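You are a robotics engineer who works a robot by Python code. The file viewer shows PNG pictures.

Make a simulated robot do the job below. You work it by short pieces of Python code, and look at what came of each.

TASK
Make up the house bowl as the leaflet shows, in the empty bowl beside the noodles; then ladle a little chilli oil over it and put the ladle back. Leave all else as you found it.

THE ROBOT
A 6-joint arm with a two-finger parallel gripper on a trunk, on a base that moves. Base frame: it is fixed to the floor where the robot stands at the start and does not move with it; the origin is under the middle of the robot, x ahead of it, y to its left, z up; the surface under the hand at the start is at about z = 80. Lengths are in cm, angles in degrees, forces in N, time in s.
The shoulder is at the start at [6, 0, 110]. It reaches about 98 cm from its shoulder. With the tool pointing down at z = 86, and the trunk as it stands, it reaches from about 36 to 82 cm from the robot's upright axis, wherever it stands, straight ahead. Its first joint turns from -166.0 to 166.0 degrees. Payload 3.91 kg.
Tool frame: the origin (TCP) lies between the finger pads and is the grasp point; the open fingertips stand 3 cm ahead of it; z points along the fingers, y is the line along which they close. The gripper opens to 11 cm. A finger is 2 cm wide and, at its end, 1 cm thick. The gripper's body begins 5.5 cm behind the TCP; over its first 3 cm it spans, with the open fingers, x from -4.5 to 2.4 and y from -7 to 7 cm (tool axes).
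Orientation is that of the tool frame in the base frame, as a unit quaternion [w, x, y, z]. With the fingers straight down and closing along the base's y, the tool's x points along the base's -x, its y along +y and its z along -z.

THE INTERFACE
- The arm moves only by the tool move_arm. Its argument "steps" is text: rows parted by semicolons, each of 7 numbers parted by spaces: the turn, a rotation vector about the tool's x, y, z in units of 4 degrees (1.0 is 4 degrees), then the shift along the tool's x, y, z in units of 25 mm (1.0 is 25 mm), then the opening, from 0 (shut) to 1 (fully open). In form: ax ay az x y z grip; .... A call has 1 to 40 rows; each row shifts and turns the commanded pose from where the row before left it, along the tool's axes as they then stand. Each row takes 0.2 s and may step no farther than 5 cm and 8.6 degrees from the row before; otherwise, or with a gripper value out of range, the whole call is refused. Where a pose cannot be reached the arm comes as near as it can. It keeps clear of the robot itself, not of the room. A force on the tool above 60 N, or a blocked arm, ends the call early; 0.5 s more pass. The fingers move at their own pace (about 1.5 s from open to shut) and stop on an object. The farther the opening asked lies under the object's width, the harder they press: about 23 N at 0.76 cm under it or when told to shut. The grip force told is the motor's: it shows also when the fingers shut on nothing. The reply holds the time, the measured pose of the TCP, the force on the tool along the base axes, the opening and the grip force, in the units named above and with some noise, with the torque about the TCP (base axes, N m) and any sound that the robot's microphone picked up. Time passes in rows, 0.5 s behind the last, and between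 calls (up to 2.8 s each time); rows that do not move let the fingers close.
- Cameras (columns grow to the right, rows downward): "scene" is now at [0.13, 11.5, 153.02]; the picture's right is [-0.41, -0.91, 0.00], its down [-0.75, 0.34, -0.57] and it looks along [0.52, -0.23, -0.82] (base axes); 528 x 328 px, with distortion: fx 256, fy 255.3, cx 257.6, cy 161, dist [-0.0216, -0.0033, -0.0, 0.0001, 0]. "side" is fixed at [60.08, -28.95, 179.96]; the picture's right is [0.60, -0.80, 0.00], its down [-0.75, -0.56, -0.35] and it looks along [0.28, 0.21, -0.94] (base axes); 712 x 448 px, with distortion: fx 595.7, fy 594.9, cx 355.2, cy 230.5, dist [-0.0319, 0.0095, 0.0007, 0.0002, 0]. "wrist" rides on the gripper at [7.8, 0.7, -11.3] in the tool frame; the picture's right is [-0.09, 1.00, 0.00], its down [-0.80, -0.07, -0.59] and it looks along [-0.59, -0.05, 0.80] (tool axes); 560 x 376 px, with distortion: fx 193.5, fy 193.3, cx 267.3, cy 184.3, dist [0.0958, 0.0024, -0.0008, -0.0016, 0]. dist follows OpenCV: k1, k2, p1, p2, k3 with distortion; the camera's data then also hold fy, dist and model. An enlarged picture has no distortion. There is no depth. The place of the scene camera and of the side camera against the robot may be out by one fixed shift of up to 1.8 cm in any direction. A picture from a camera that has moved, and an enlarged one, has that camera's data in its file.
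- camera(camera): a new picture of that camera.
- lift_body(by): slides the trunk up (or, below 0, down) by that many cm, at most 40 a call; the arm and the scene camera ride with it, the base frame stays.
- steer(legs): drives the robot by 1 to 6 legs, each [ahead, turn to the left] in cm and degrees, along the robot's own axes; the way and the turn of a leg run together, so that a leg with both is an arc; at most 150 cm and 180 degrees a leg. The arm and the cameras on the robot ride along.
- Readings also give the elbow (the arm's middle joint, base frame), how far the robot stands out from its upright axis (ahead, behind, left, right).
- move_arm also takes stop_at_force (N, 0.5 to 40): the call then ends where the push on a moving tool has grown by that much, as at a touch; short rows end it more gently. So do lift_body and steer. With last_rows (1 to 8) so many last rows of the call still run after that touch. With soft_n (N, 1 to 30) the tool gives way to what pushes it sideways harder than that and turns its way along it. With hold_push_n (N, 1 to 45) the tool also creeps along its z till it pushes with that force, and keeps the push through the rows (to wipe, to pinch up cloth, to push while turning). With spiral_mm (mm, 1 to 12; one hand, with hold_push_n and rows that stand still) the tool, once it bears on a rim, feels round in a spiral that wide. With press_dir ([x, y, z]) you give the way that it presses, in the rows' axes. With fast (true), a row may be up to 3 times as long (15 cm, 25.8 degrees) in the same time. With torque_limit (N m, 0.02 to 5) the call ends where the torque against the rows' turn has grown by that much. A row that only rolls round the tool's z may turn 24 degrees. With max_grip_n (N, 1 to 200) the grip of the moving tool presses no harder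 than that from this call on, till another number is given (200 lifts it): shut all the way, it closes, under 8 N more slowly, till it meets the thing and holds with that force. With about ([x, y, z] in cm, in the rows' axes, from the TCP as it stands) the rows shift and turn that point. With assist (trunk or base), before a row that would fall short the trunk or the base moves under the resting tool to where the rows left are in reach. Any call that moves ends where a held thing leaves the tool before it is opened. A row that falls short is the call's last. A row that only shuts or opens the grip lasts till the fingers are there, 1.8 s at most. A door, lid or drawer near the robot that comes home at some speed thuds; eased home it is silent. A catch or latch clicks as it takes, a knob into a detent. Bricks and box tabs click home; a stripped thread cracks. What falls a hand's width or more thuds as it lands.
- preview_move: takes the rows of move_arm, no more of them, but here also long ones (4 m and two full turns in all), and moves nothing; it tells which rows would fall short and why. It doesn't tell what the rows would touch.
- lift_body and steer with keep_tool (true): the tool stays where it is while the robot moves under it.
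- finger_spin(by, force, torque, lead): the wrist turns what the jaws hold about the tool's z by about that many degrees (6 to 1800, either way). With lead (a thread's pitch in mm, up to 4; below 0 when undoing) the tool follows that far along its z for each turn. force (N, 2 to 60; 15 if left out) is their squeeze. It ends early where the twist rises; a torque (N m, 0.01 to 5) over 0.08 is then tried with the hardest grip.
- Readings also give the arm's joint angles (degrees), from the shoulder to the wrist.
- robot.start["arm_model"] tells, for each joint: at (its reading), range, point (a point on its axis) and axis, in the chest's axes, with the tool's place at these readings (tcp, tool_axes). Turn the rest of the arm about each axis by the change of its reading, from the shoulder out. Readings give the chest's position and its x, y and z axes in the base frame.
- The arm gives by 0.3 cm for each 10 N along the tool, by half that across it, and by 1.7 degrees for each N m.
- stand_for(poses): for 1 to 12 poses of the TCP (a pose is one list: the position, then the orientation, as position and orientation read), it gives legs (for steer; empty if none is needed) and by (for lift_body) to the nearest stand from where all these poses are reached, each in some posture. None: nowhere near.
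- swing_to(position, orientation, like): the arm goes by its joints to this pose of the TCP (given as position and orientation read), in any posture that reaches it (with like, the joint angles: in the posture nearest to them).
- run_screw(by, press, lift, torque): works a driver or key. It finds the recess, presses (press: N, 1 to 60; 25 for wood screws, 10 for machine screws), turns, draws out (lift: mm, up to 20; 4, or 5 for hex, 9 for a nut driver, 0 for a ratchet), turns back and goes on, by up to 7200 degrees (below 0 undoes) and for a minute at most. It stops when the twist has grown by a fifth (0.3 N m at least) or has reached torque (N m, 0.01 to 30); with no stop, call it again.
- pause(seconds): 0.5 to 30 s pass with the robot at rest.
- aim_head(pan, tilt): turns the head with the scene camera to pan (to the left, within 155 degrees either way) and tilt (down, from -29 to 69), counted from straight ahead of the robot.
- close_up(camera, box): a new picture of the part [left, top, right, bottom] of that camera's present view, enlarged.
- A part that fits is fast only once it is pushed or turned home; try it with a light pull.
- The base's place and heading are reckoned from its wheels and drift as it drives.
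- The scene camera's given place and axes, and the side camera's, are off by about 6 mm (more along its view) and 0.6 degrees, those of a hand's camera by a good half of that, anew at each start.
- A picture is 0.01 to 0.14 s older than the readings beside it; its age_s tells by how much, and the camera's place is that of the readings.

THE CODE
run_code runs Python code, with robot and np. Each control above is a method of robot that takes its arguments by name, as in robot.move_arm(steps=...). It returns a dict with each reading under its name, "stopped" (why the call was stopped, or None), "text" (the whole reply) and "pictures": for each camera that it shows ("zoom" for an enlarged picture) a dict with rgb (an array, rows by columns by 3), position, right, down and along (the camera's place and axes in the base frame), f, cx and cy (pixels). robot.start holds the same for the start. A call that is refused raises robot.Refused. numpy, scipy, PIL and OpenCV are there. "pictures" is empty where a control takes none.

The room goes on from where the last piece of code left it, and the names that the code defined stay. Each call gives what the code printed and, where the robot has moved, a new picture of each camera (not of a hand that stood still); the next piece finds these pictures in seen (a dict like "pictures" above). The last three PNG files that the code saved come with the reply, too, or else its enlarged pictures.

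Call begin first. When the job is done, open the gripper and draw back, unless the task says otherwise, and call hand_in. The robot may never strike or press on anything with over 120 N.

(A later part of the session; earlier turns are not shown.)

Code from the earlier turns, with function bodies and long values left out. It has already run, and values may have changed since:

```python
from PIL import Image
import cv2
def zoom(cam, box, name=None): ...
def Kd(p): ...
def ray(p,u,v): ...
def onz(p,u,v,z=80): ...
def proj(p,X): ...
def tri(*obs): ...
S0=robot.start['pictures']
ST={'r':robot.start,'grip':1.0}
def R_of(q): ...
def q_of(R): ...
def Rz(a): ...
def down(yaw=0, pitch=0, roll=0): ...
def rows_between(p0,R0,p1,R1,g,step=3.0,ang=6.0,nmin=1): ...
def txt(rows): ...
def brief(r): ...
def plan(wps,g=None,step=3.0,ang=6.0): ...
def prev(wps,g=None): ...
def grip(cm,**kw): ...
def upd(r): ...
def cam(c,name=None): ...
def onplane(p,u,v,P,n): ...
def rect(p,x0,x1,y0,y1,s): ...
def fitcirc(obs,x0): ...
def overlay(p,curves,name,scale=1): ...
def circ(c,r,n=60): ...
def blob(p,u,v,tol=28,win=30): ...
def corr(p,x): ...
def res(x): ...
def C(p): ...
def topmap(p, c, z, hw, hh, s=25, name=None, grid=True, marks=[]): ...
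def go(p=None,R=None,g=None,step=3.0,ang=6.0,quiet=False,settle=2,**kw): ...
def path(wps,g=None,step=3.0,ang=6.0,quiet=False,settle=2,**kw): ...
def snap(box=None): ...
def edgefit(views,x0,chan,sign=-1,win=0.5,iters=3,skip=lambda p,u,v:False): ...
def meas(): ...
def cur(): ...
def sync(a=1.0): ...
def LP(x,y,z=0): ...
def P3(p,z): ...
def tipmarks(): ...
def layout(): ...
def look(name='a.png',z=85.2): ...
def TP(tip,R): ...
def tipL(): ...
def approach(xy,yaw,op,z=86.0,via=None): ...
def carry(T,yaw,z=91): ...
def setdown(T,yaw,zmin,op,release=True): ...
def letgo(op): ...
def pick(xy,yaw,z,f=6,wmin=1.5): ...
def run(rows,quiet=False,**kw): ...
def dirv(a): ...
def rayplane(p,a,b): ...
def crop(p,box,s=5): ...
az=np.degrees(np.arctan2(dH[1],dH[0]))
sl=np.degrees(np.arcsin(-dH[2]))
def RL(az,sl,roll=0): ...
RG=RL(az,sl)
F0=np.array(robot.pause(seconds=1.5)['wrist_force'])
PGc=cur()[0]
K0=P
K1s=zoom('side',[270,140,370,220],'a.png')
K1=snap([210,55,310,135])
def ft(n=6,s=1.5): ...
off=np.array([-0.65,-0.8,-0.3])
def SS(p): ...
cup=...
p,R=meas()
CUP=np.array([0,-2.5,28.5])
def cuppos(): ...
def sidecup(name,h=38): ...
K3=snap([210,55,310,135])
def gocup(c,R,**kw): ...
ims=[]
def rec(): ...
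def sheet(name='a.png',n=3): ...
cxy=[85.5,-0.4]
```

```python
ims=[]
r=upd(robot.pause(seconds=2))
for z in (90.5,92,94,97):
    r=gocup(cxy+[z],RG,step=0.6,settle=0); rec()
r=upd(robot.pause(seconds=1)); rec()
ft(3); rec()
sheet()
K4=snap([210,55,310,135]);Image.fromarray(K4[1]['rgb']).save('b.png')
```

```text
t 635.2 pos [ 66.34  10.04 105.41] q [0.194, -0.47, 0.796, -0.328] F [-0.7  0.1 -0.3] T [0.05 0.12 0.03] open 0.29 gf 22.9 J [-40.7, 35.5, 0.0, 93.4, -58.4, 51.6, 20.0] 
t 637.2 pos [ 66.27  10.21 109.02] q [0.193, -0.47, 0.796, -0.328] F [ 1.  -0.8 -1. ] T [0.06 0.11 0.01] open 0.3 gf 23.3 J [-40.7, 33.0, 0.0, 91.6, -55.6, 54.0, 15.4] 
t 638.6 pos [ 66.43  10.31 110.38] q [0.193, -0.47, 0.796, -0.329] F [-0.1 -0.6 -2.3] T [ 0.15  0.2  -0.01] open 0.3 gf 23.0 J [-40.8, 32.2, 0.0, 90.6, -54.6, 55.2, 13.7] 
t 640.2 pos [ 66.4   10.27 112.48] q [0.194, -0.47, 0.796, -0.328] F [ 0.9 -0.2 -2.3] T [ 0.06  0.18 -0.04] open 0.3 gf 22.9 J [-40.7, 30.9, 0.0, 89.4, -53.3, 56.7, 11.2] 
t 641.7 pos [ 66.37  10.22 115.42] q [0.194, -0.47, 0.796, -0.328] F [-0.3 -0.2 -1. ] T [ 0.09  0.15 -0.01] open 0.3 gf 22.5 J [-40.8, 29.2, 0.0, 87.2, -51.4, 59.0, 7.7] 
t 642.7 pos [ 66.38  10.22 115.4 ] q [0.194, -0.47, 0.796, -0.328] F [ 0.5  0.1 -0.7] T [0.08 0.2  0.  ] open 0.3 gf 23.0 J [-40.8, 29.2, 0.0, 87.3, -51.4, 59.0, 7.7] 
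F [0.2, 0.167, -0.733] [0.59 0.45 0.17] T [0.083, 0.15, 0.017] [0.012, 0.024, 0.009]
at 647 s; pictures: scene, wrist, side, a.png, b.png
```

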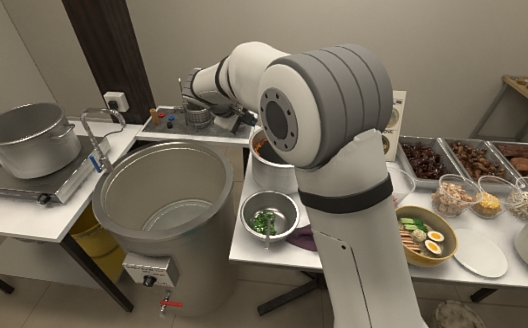

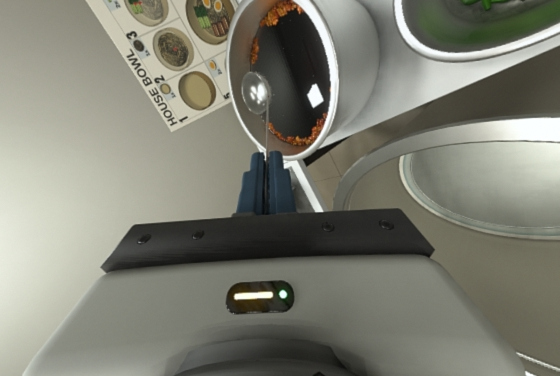

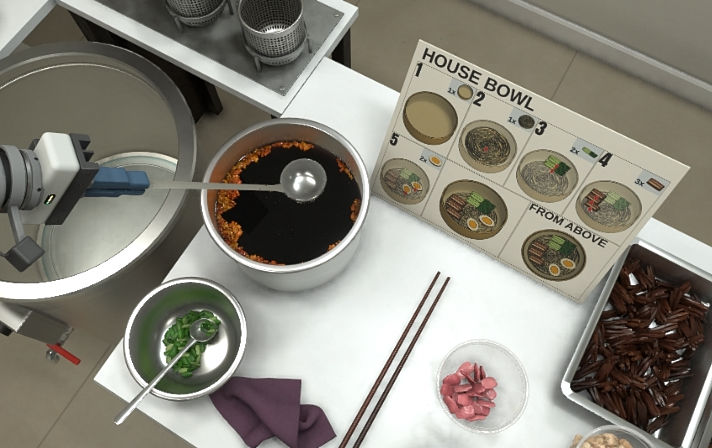

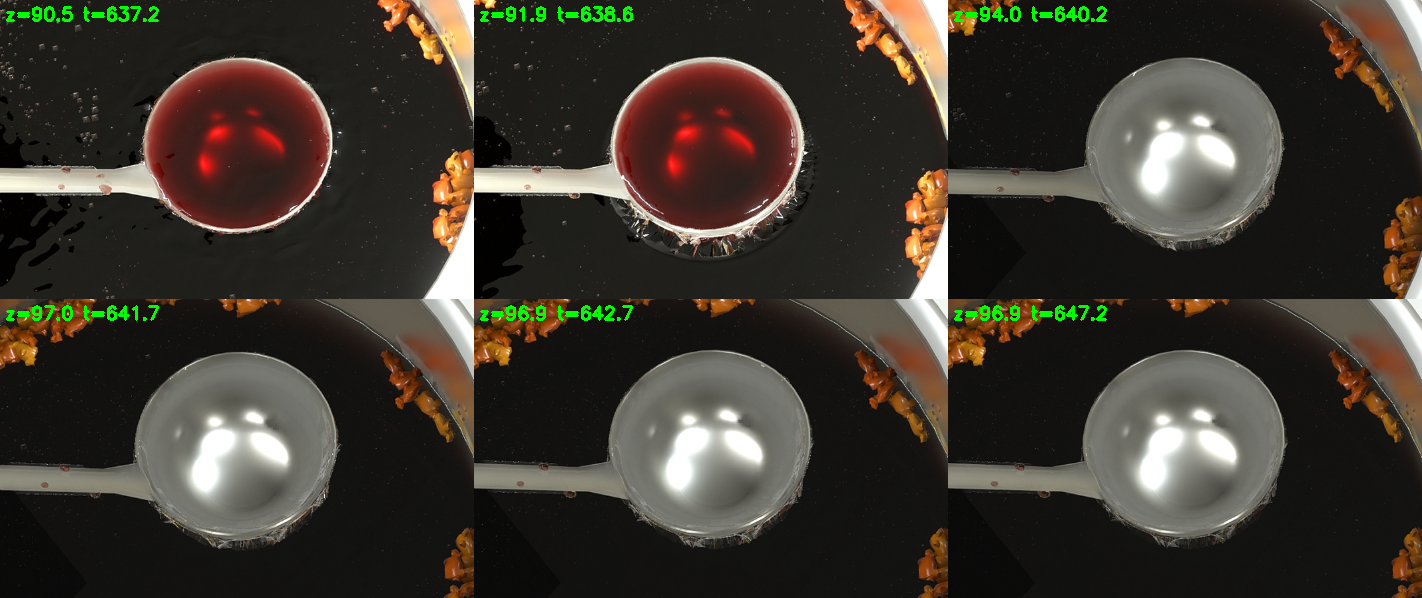

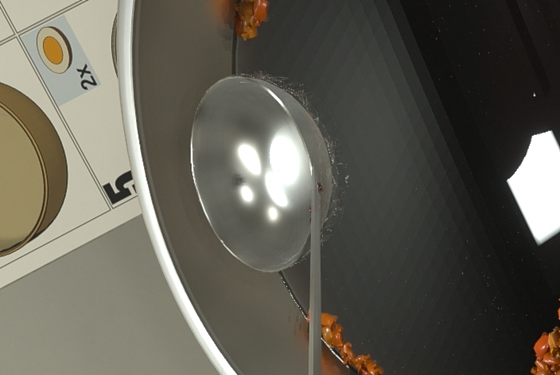

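```python
axT=np.array([0.482,0.876,0])
def weigh(n=24):
    T=[];F=[]
    for i in range(n):
        r=robot.pause(seconds=0.5);T.append(r['torque']);F.append(r['wrist_force'])
    ST['r']=r;p,R=meas();d=R.apply([0,0,1]);a=np.cross([0,0,1],d);a/=np.linalg.norm(a)
    t=np.array(T)@a;print('T %.4f +- %.4f  Fz %.2f +- %.2f'%(t.mean(),t.std()/np.sqrt(n),np.mean(F,0)[2],np.std(F,0)[2]/np.sqrt(n)));return t.mean()
w1=weigh()
ims=[];wi=[]
c0=[84.5,0.2,96.0]
r=gocup(c0,RG,step=0.4,quiet=True)
for ro in (15,30,45,60,80,100):
    r=gocup(c0,RL(az,sl,ro),step=0.4,ang=3,settle=0,quiet=True); rec()
    wi.append(snap([200,45,320,145])[1]['rgb'])
brief(r)
sheet()
Image.fromarray(np.vstack([np.hstack([cv2.resize(w,(448,300)) for w in wi[i:i+3]]) for i in (0,3)])).save('b.png')
```

```text
T 0.1889 +- 0.0046  Fz -1.15 +- 0.09
t 670.5 pos [ 68.39  12.17 116.49] q [0.377, 0.306, 0.872, -0.062] F [ 0.2  0.9 -0.9] T [ 0.06  0.12 -0.03] open 0.3 gf 22.8 J [-40.7, 32.4, 0.0, 80.0, -49.7, 61.6, 104.0]
at 671 s; pictures: scene, wrist, side, a.png, b.png
```

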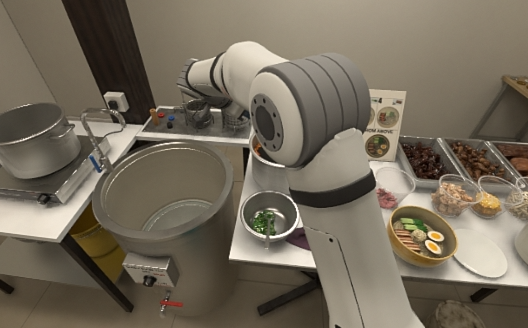

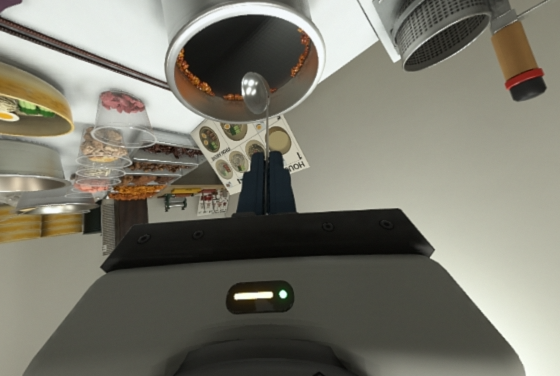

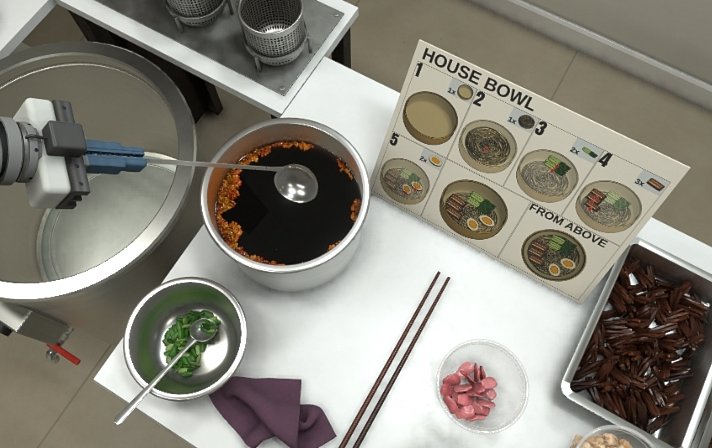

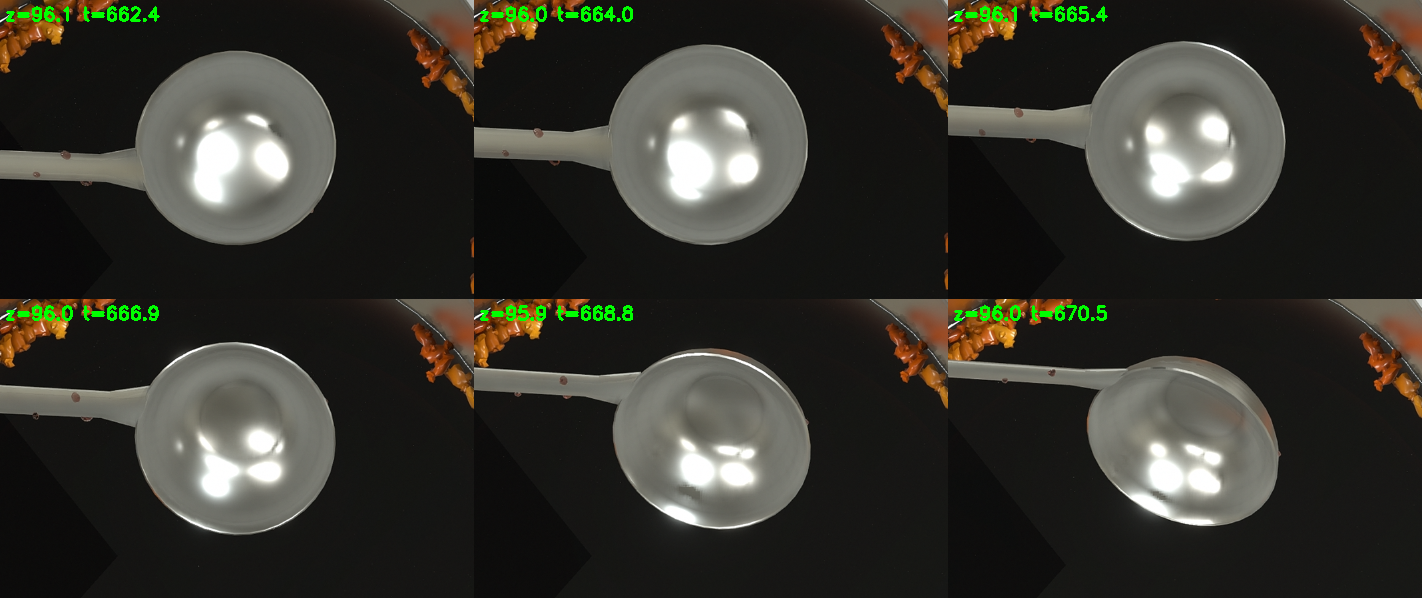

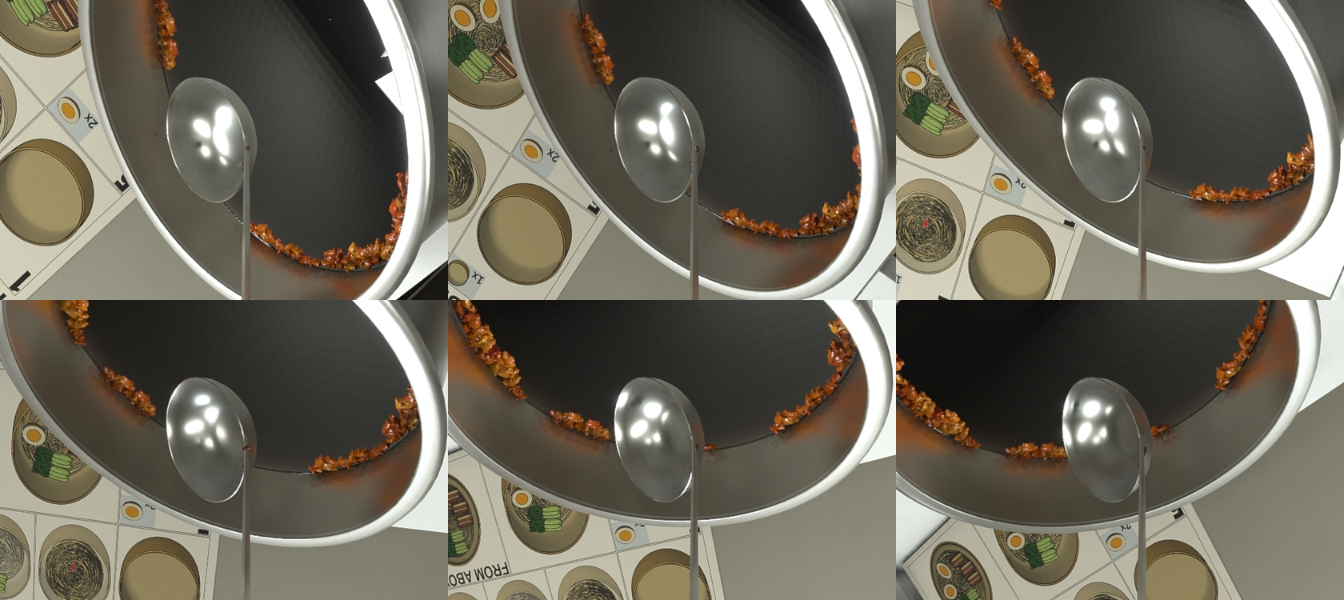

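```python
r=gocup(cxy+[97],RG,step=0.6,ang=4)
w2=weigh()
```

```text
t 676.2 pos [ 66.2   10.31 115.58] q [0.192, -0.471, 0.796, -0.33] F [ 0.4 -0.9 -1. ] T [0.08 0.17 0.03] open 0.3 gf 23.8 J [-40.9, 29.1, 0.0, 87.3, -51.3, 59.5, 7.5] 
T 0.1888 +- 0.0037  Fz -1.12 +- 0.07
at 688 s; pictures: scene, wrist, side
```

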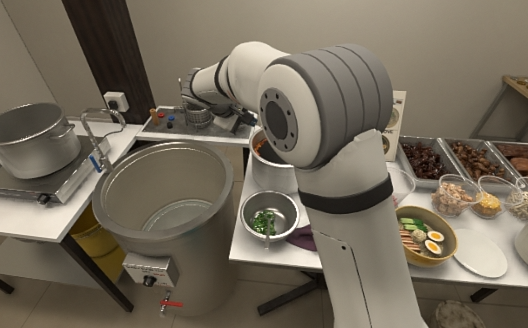

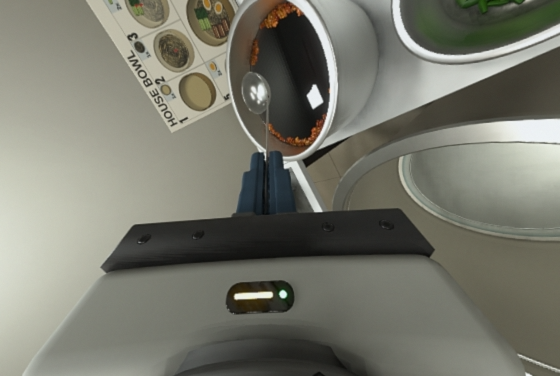

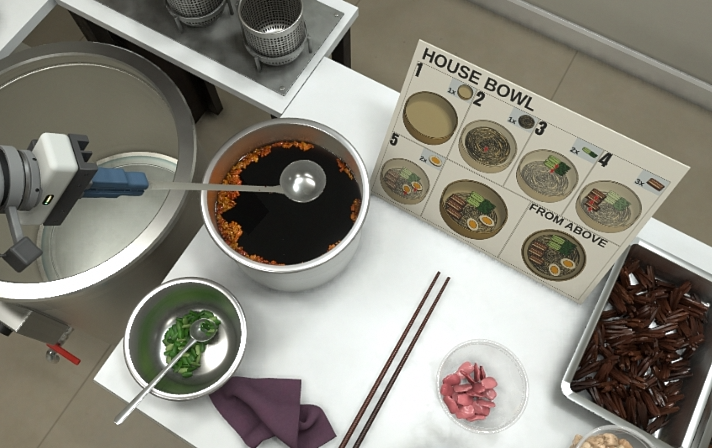

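```python
def vrows(dz,n,g=0.0):
    # smooth vertical move in n rows
    p,R=cur();s=(1-np.cos(np.linspace(0,np.pi,n+1)))/2
    return [[0,0,0,*(R.inv().apply([0,0,dz*d])/2.5),g] for d in np.diff(s)]
ims=[]
r=gocup(cxy+[91],RG,step=0.6,quiet=True,settle=0)
r=gocup(cxy+[87.5],RG,step=0.25,quiet=True,settle=6); rec()
r=run(vrows(14.5,14)); rec()
r=upd(robot.pause(seconds=0.5)); rec()
r=upd(robot.pause(seconds=1)); rec()
w=weigh(10); rec()
sheet()
K4=snap([210,55,310,135]);Image.fromarray(K4[1]['rgb']).save('b.png')
```

```text
t 699.0 pos [ 66.4  10.3 120.4] q [0.194, -0.469, 0.797, -0.328] F [-0.6  0.1 -1.9] T [0.08 0.16 0.  ] open 0.27 gf 22.5 J [-40.8, 27.0, 0.0, 82.8, -48.5, 63.5, 1.9] 
t 699.5 pos [ 66.24  10.14 120.42] q [0.193, -0.469, 0.796, -0.329] F [ 0.3  0.3 -0.6] T [0.05 0.2  0.02] open 0.27 gf 23.5 J [-40.8, 26.9, 0.0, 82.9, -48.5, 63.5, 1.9] 
t 700.5 pos [ 66.25  10.15 120.41] q [0.193, -0.469, 0.797, -0.328] F [ 0.4  0.5 -0.8] T [ 0.11  0.19 -0.01] open 0.27 gf 23.2 J [-40.8, 26.9, 0.0, 82.9, -48.5, 63.5, 2.0] 
T 0.1882 +- 0.0042  Fz -1.14 +- 0.13
at 706 s; pictures: scene, wrist, side, a.png, b.png
```

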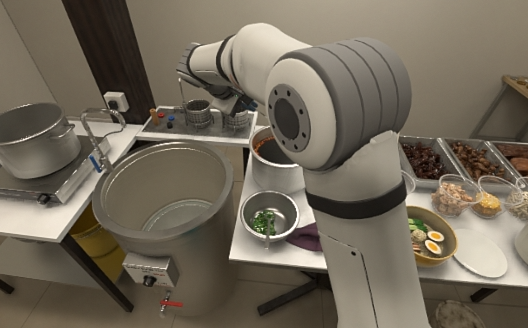

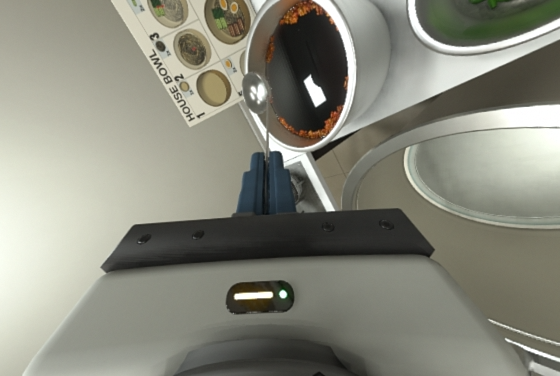

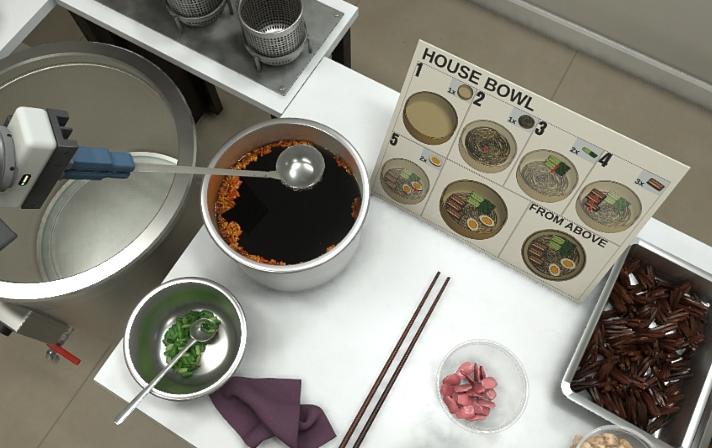

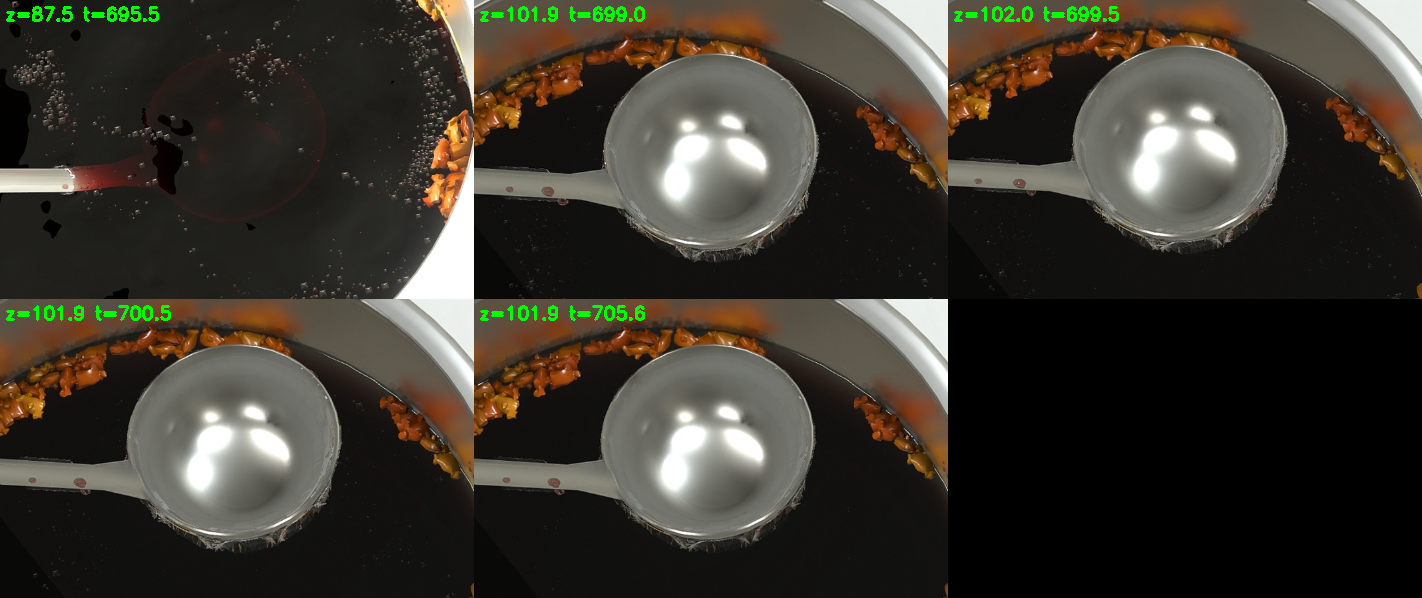

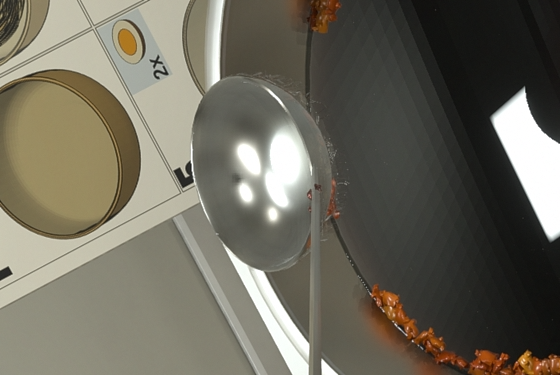

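```python
ims=[];wi=[]
r=gocup(cxy+[91],RG,step=0.8,quiet=True,settle=0)
r=gocup(cxy+[88],RG,step=0.25,quiet=True,settle=6)
print('submerged',end=' ');weigh(8)
for z in (90.3,91.3,91.9,92.3,92.6,92.9,93.2,93.5,93.9):
    r=gocup(cxy+[z],RG,step=0.2,quiet=True,settle=0); rec()
    wi.append(snap([210,55,310,135])[1]['rgb'])
    print('z %.2f'%cuppos()[2],end=' ');weigh(6)
sheet()
Image.fromarray(np.vstack([np.hstack([cv2.resize(w,(448,300)) for w in wi[i:i+3]]) for i in (0,3,6)])).save('b.png')
```

```text
submerged T 0.1079 +- 0.0071  Fz -0.93 +- 0.14
z 90.44 T 0.1072 +- 0.0089  Fz -0.87 +- 0.32
z 91.25 T 0.1251 +- 0.0084  Fz -0.75 +- 0.13
z 91.89 T 0.1850 +- 0.0100  Fz -1.05 +- 0.19
z 92.29 T 0.1999 +- 0.0112  Fz -1.37 +- 0.23
z 92.74 T 0.2474 +- 0.0078  Fz -1.72 +- 0.17
z 92.96 T 0.2401 +- 0.0053  Fz -1.52 +- 0.11
z 93.30 T 0.2713 +- 0.0063  Fz -1.33 +- 0.17
z 93.57 T 0.2810 +- 0.0055  Fz -1.35 +- 0.15
z 93.82 T 0.3095 +- 0.0078  Fz -1.55 +- 0.14
at 767 s; pictures: scene, wrist, side, a.png, b.png
```

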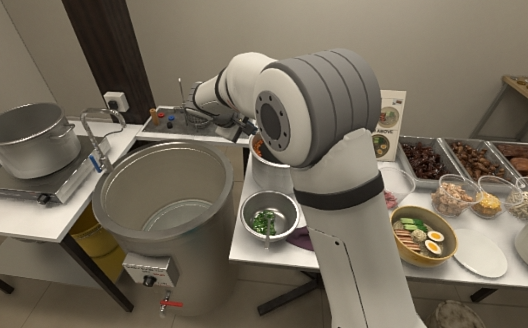

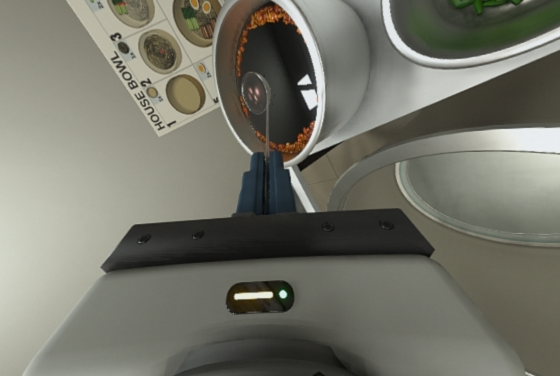

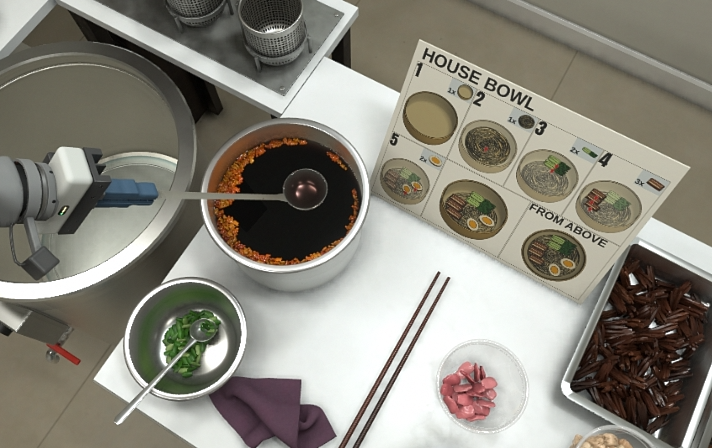

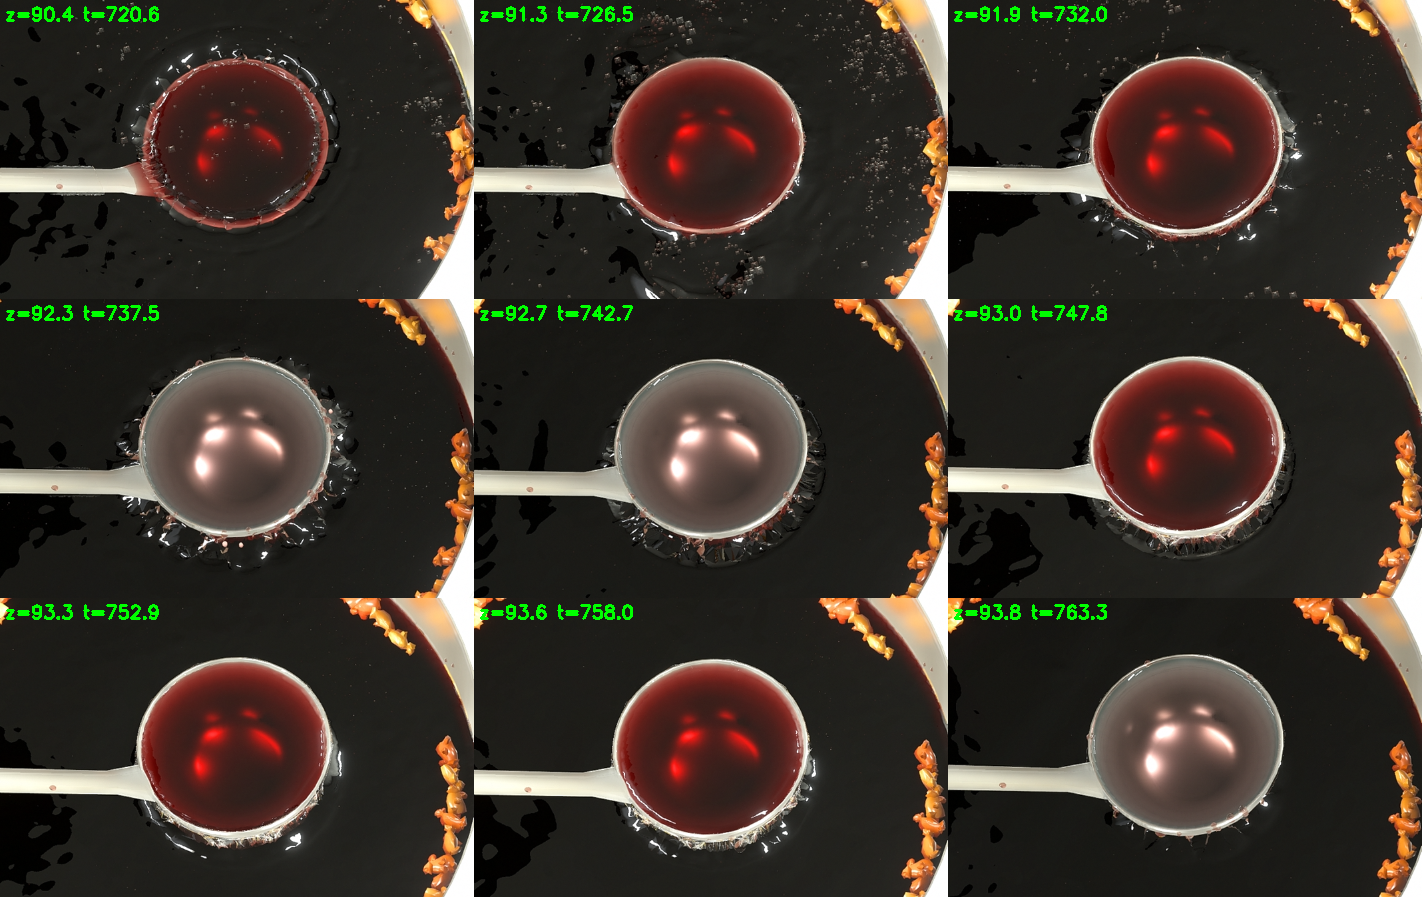

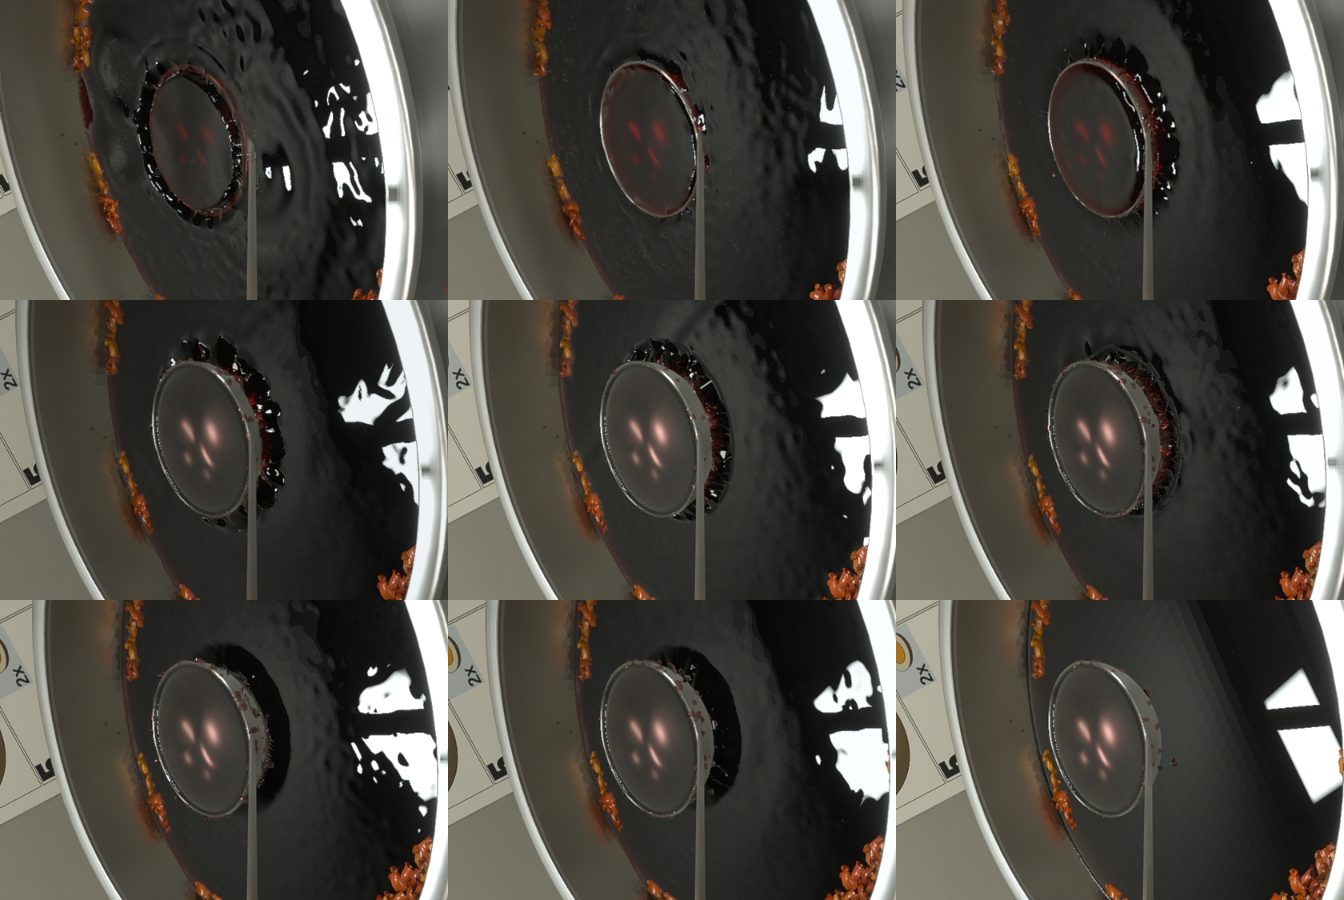

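```python
ims=[]
r=gocup(cxy+[95.0],RG,step=0.15,quiet=True); rec()
T0=0.1888
def ml(t): return (t-T0)/0.218/9.81/0.92*1000
w=weigh(16);print('ml',ml(w))
c0=cxy+[95.0]
r=gocup(c0,RL(az,sl,12),step=0.3,ang=1.0,settle=0,quiet=True); rec()
r=gocup(c0,RL(az,sl,22),step=0.3,ang=1.0,settle=0,quiet=True); rec()
r=robot.pause(seconds=2);ST['r']=r; rec()
r=gocup(c0,RG,step=0.3,ang=2.0,quiet=True); rec()
w=weigh(20);print('ml',ml(w)); rec()
sheet()
K4=snap([210,55,310,135]);Image.fromarray(K4[1]['rgb']).save('b.png')
```

```text
T 0.1821 +- 0.0045  Fz -1.00 +- 0.11
ml -3.3933179042148813
T 0.1922 +- 0.0045  Fz -1.20 +- 0.12
ml 1.7122092399185884
at 797 s; pictures: scene, wrist, side, a.png, b.png
```

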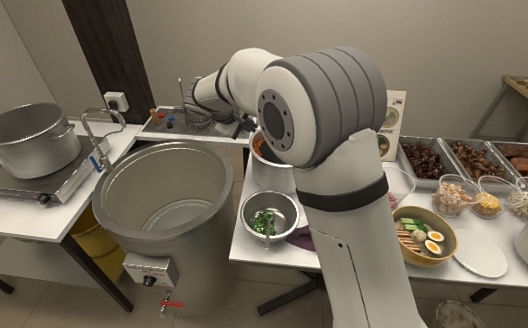

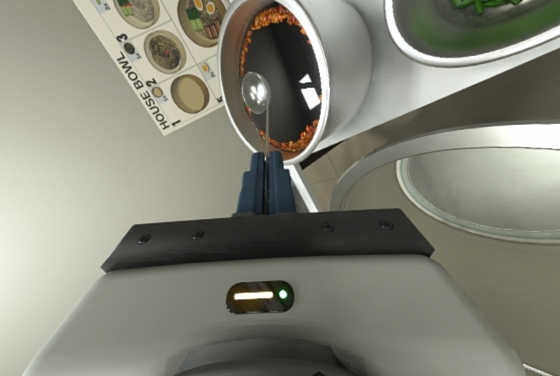

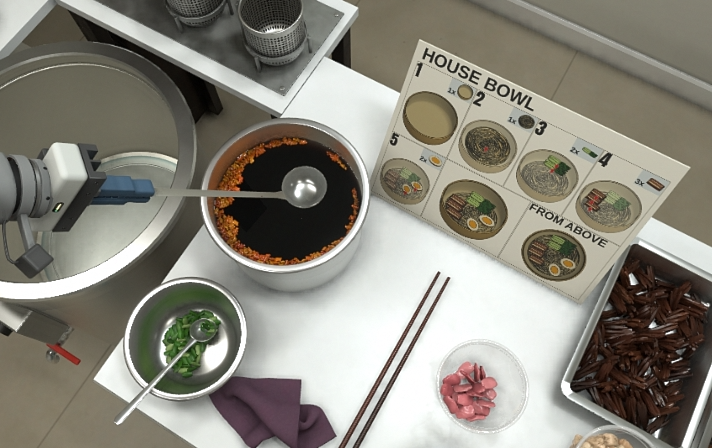

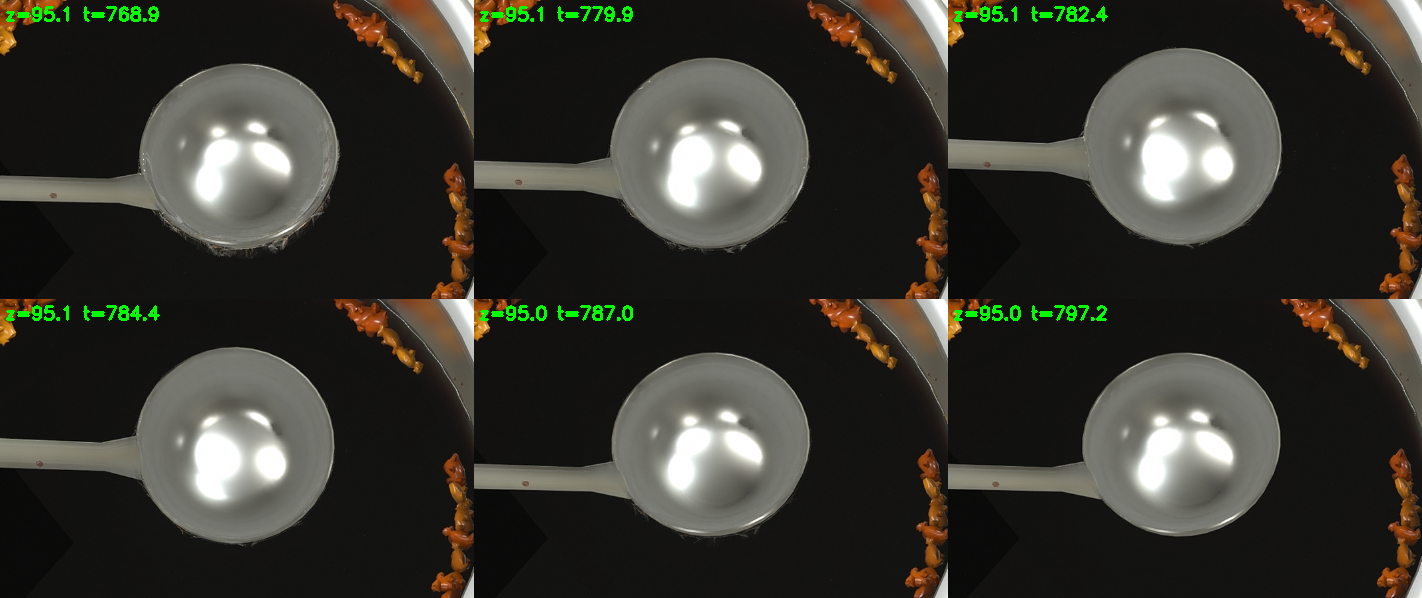

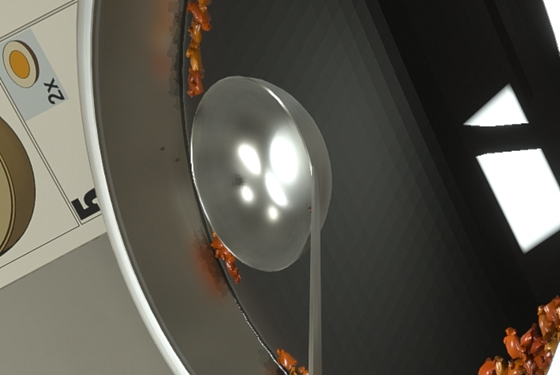

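```python
Know=zoom('side',[270,140,370,220])
a=K1s['rgb'][0:330,380:712];b=Know['rgb'][0:330,380:712]
Image.fromarray(cv2.resize(np.hstack([a,b]),None,fx=2,fy=2,interpolation=cv2.INTER_CUBIC)).save('a.png')
zoom('side',[150,90,450,340],'b.png');
Image.fromarray(cv2.resize(K0[1]['rgb'],None,fx=1.5,fy=1.5)).save('c.png')
```

```text
at 797 s; pictures: a.png, b.png, c.png
```

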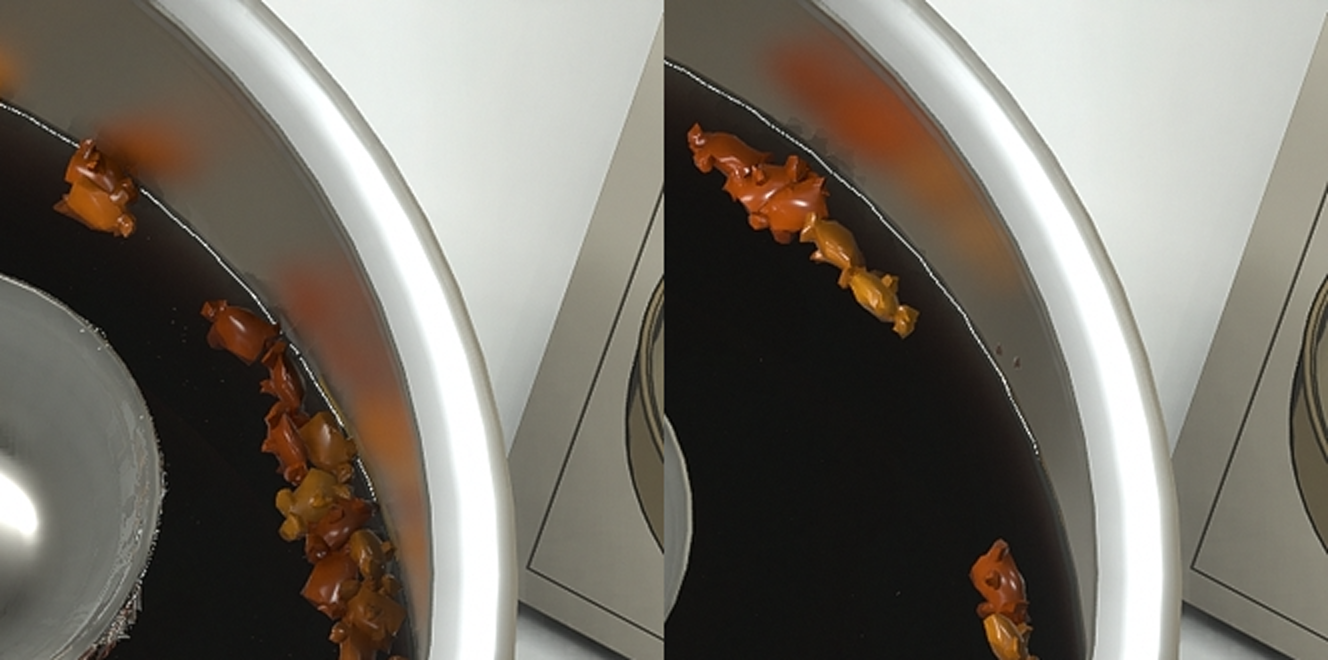

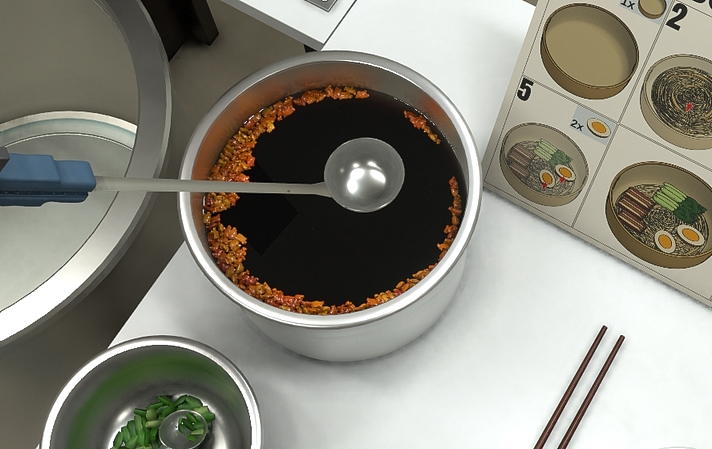

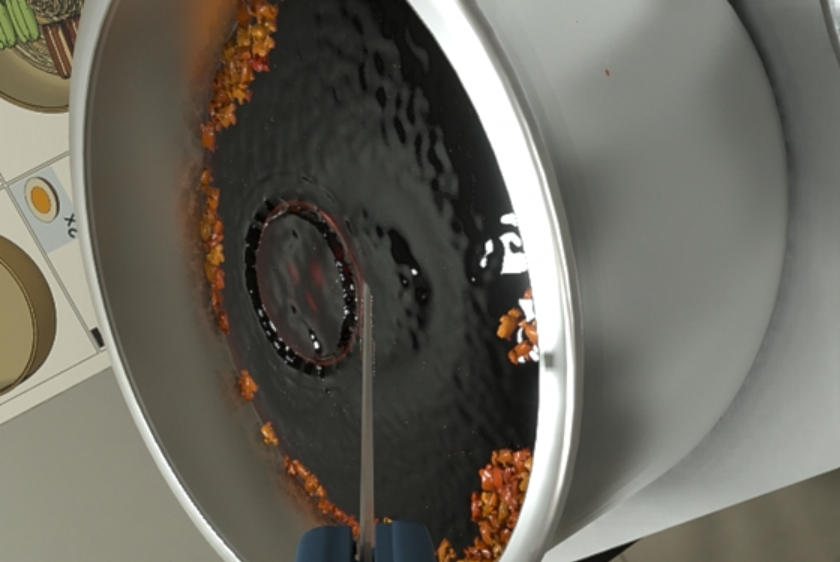

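```python
ims=[]
Rt=RL(az,sl,38)
r=gocup(cxy+[95.0],Rt,step=0.4,ang=4,quiet=True,settle=0)
r=gocup(cxy+[92.6],Rt,step=0.3,quiet=True,settle=0); rec()
r=gocup(cxy+[91.7],Rt,step=0.2,quiet=True,settle=2); rec()
r=robot.pause(seconds=0.7);ST['r']=r; rec()
r=gocup(cxy+[92.0],RG,step=0.3,ang=4,quiet=True,settle=0); rec()
print('z %.2f'%cuppos()[2],end=' ');weigh(4)
for z in (93.0,93.6,94.0,94.4,95.0):
    r=gocup(cxy+[z],RG,step=0.2,quiet=True,settle=0); rec()
    print('z %.2f'%cuppos()[2],end=' ');weigh(4)
sheet()
```

```text
z 92.15 T 0.1486 +- 0.0130  Fz -1.17 +- 0.29
z 93.11 T 0.2510 +- 0.0048  Fz -1.50 +- 0.34
z 93.64 T 0.2856 +- 0.0152  Fz -1.12 +- 0.13
z 93.91 T 0.2819 +- 0.0128  Fz -1.33 +- 0.07
z 94.45 T 0.2598 +- 0.0071  Fz -1.88 +- 0.26
z 94.96 T 0.3011 +- 0.0100  Fz -0.95 +- 0.15
at 827 s; pictures: scene, wrist, side, a.png
```

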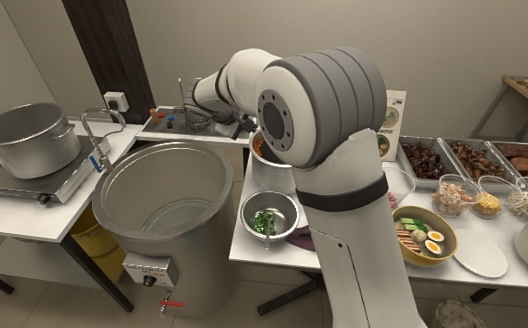

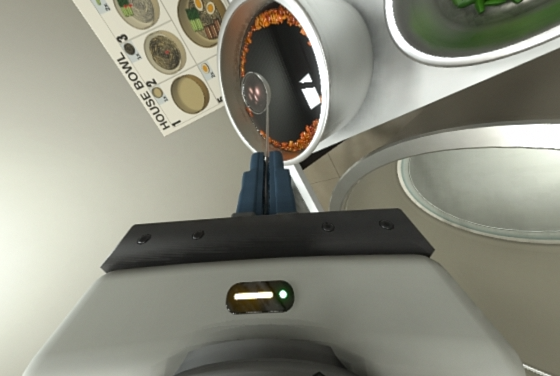

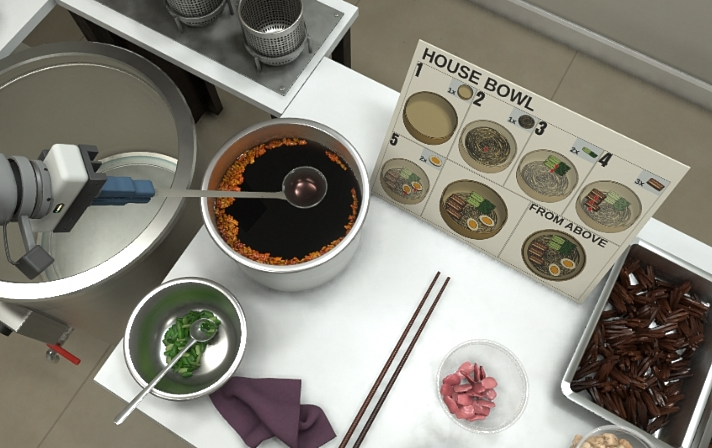

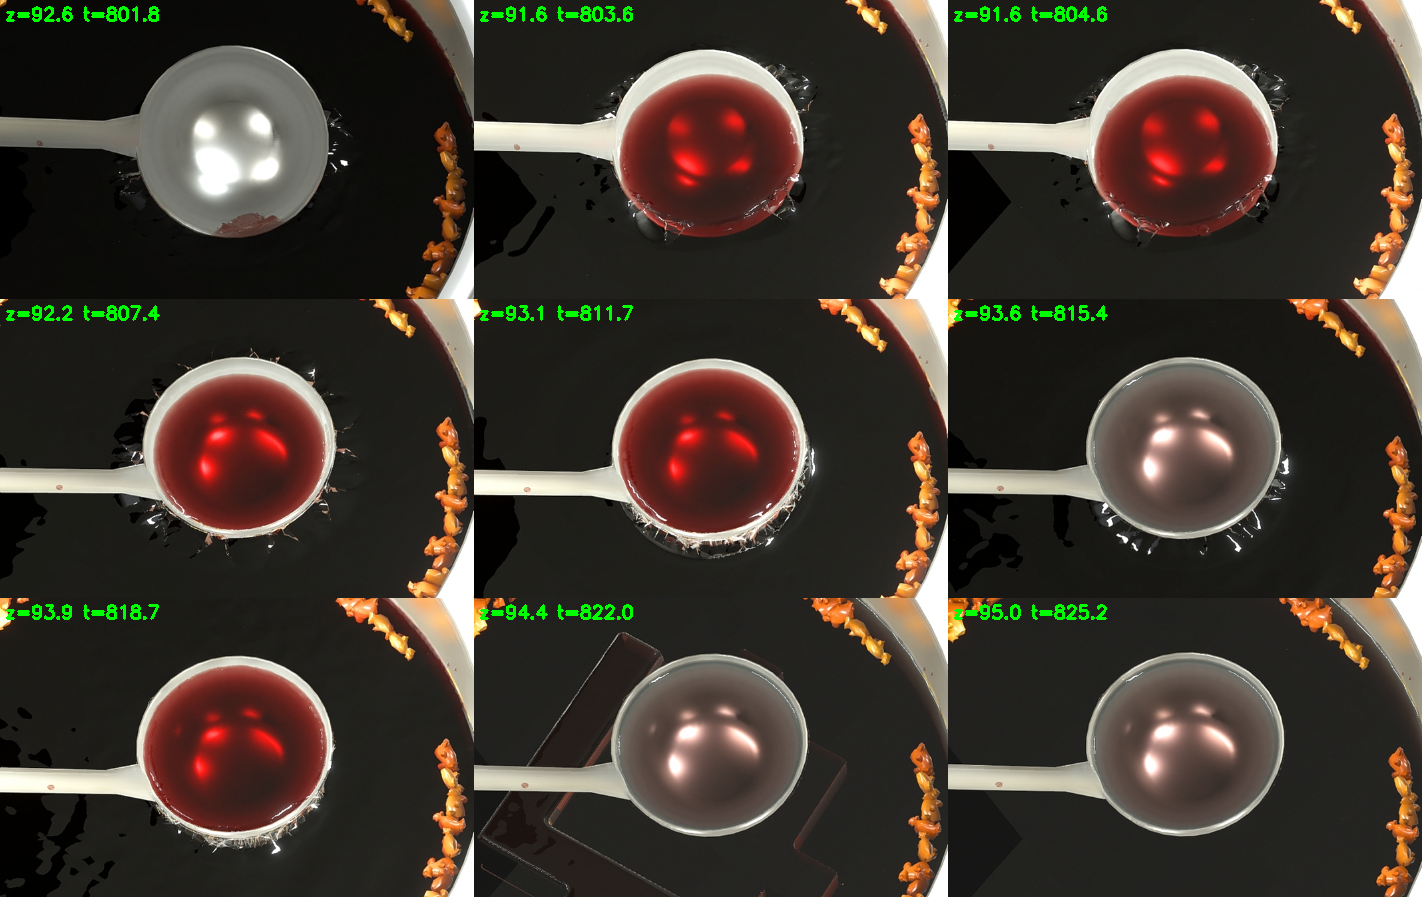

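```python
ims=[]
r=gocup(cxy+[96.5],RG,step=0.15,quiet=True); rec()
w=weigh(16);print('ml',ml(w)); rec()
if ml(w)>30:
    c0=cxy+[96.5]
    r=gocup(c0,RL(az,sl,12),step=0.3,ang=1.0,settle=0,quiet=True); rec()
    r=gocup(c0,RL(az,sl,22),step=0.3,ang=1.0,settle=0,quiet=True); rec()
    r=robot.pause(seconds=2);ST['r']=r; rec()
    r=gocup(c0,RG,step=0.3,ang=1.5,quiet=True)
    w=weigh(20);print('ml',ml(w)); rec()
sheet()
K4=snap([210,55,310,135]);Image.fromarray(K4[1]['rgb']).save('b.png')
```

```text
T 0.1907 +- 0.0045  Fz -1.11 +- 0.12
ml 0.9462924856476242
at 838 s; pictures: scene, wrist, side, a.png, b.png
```

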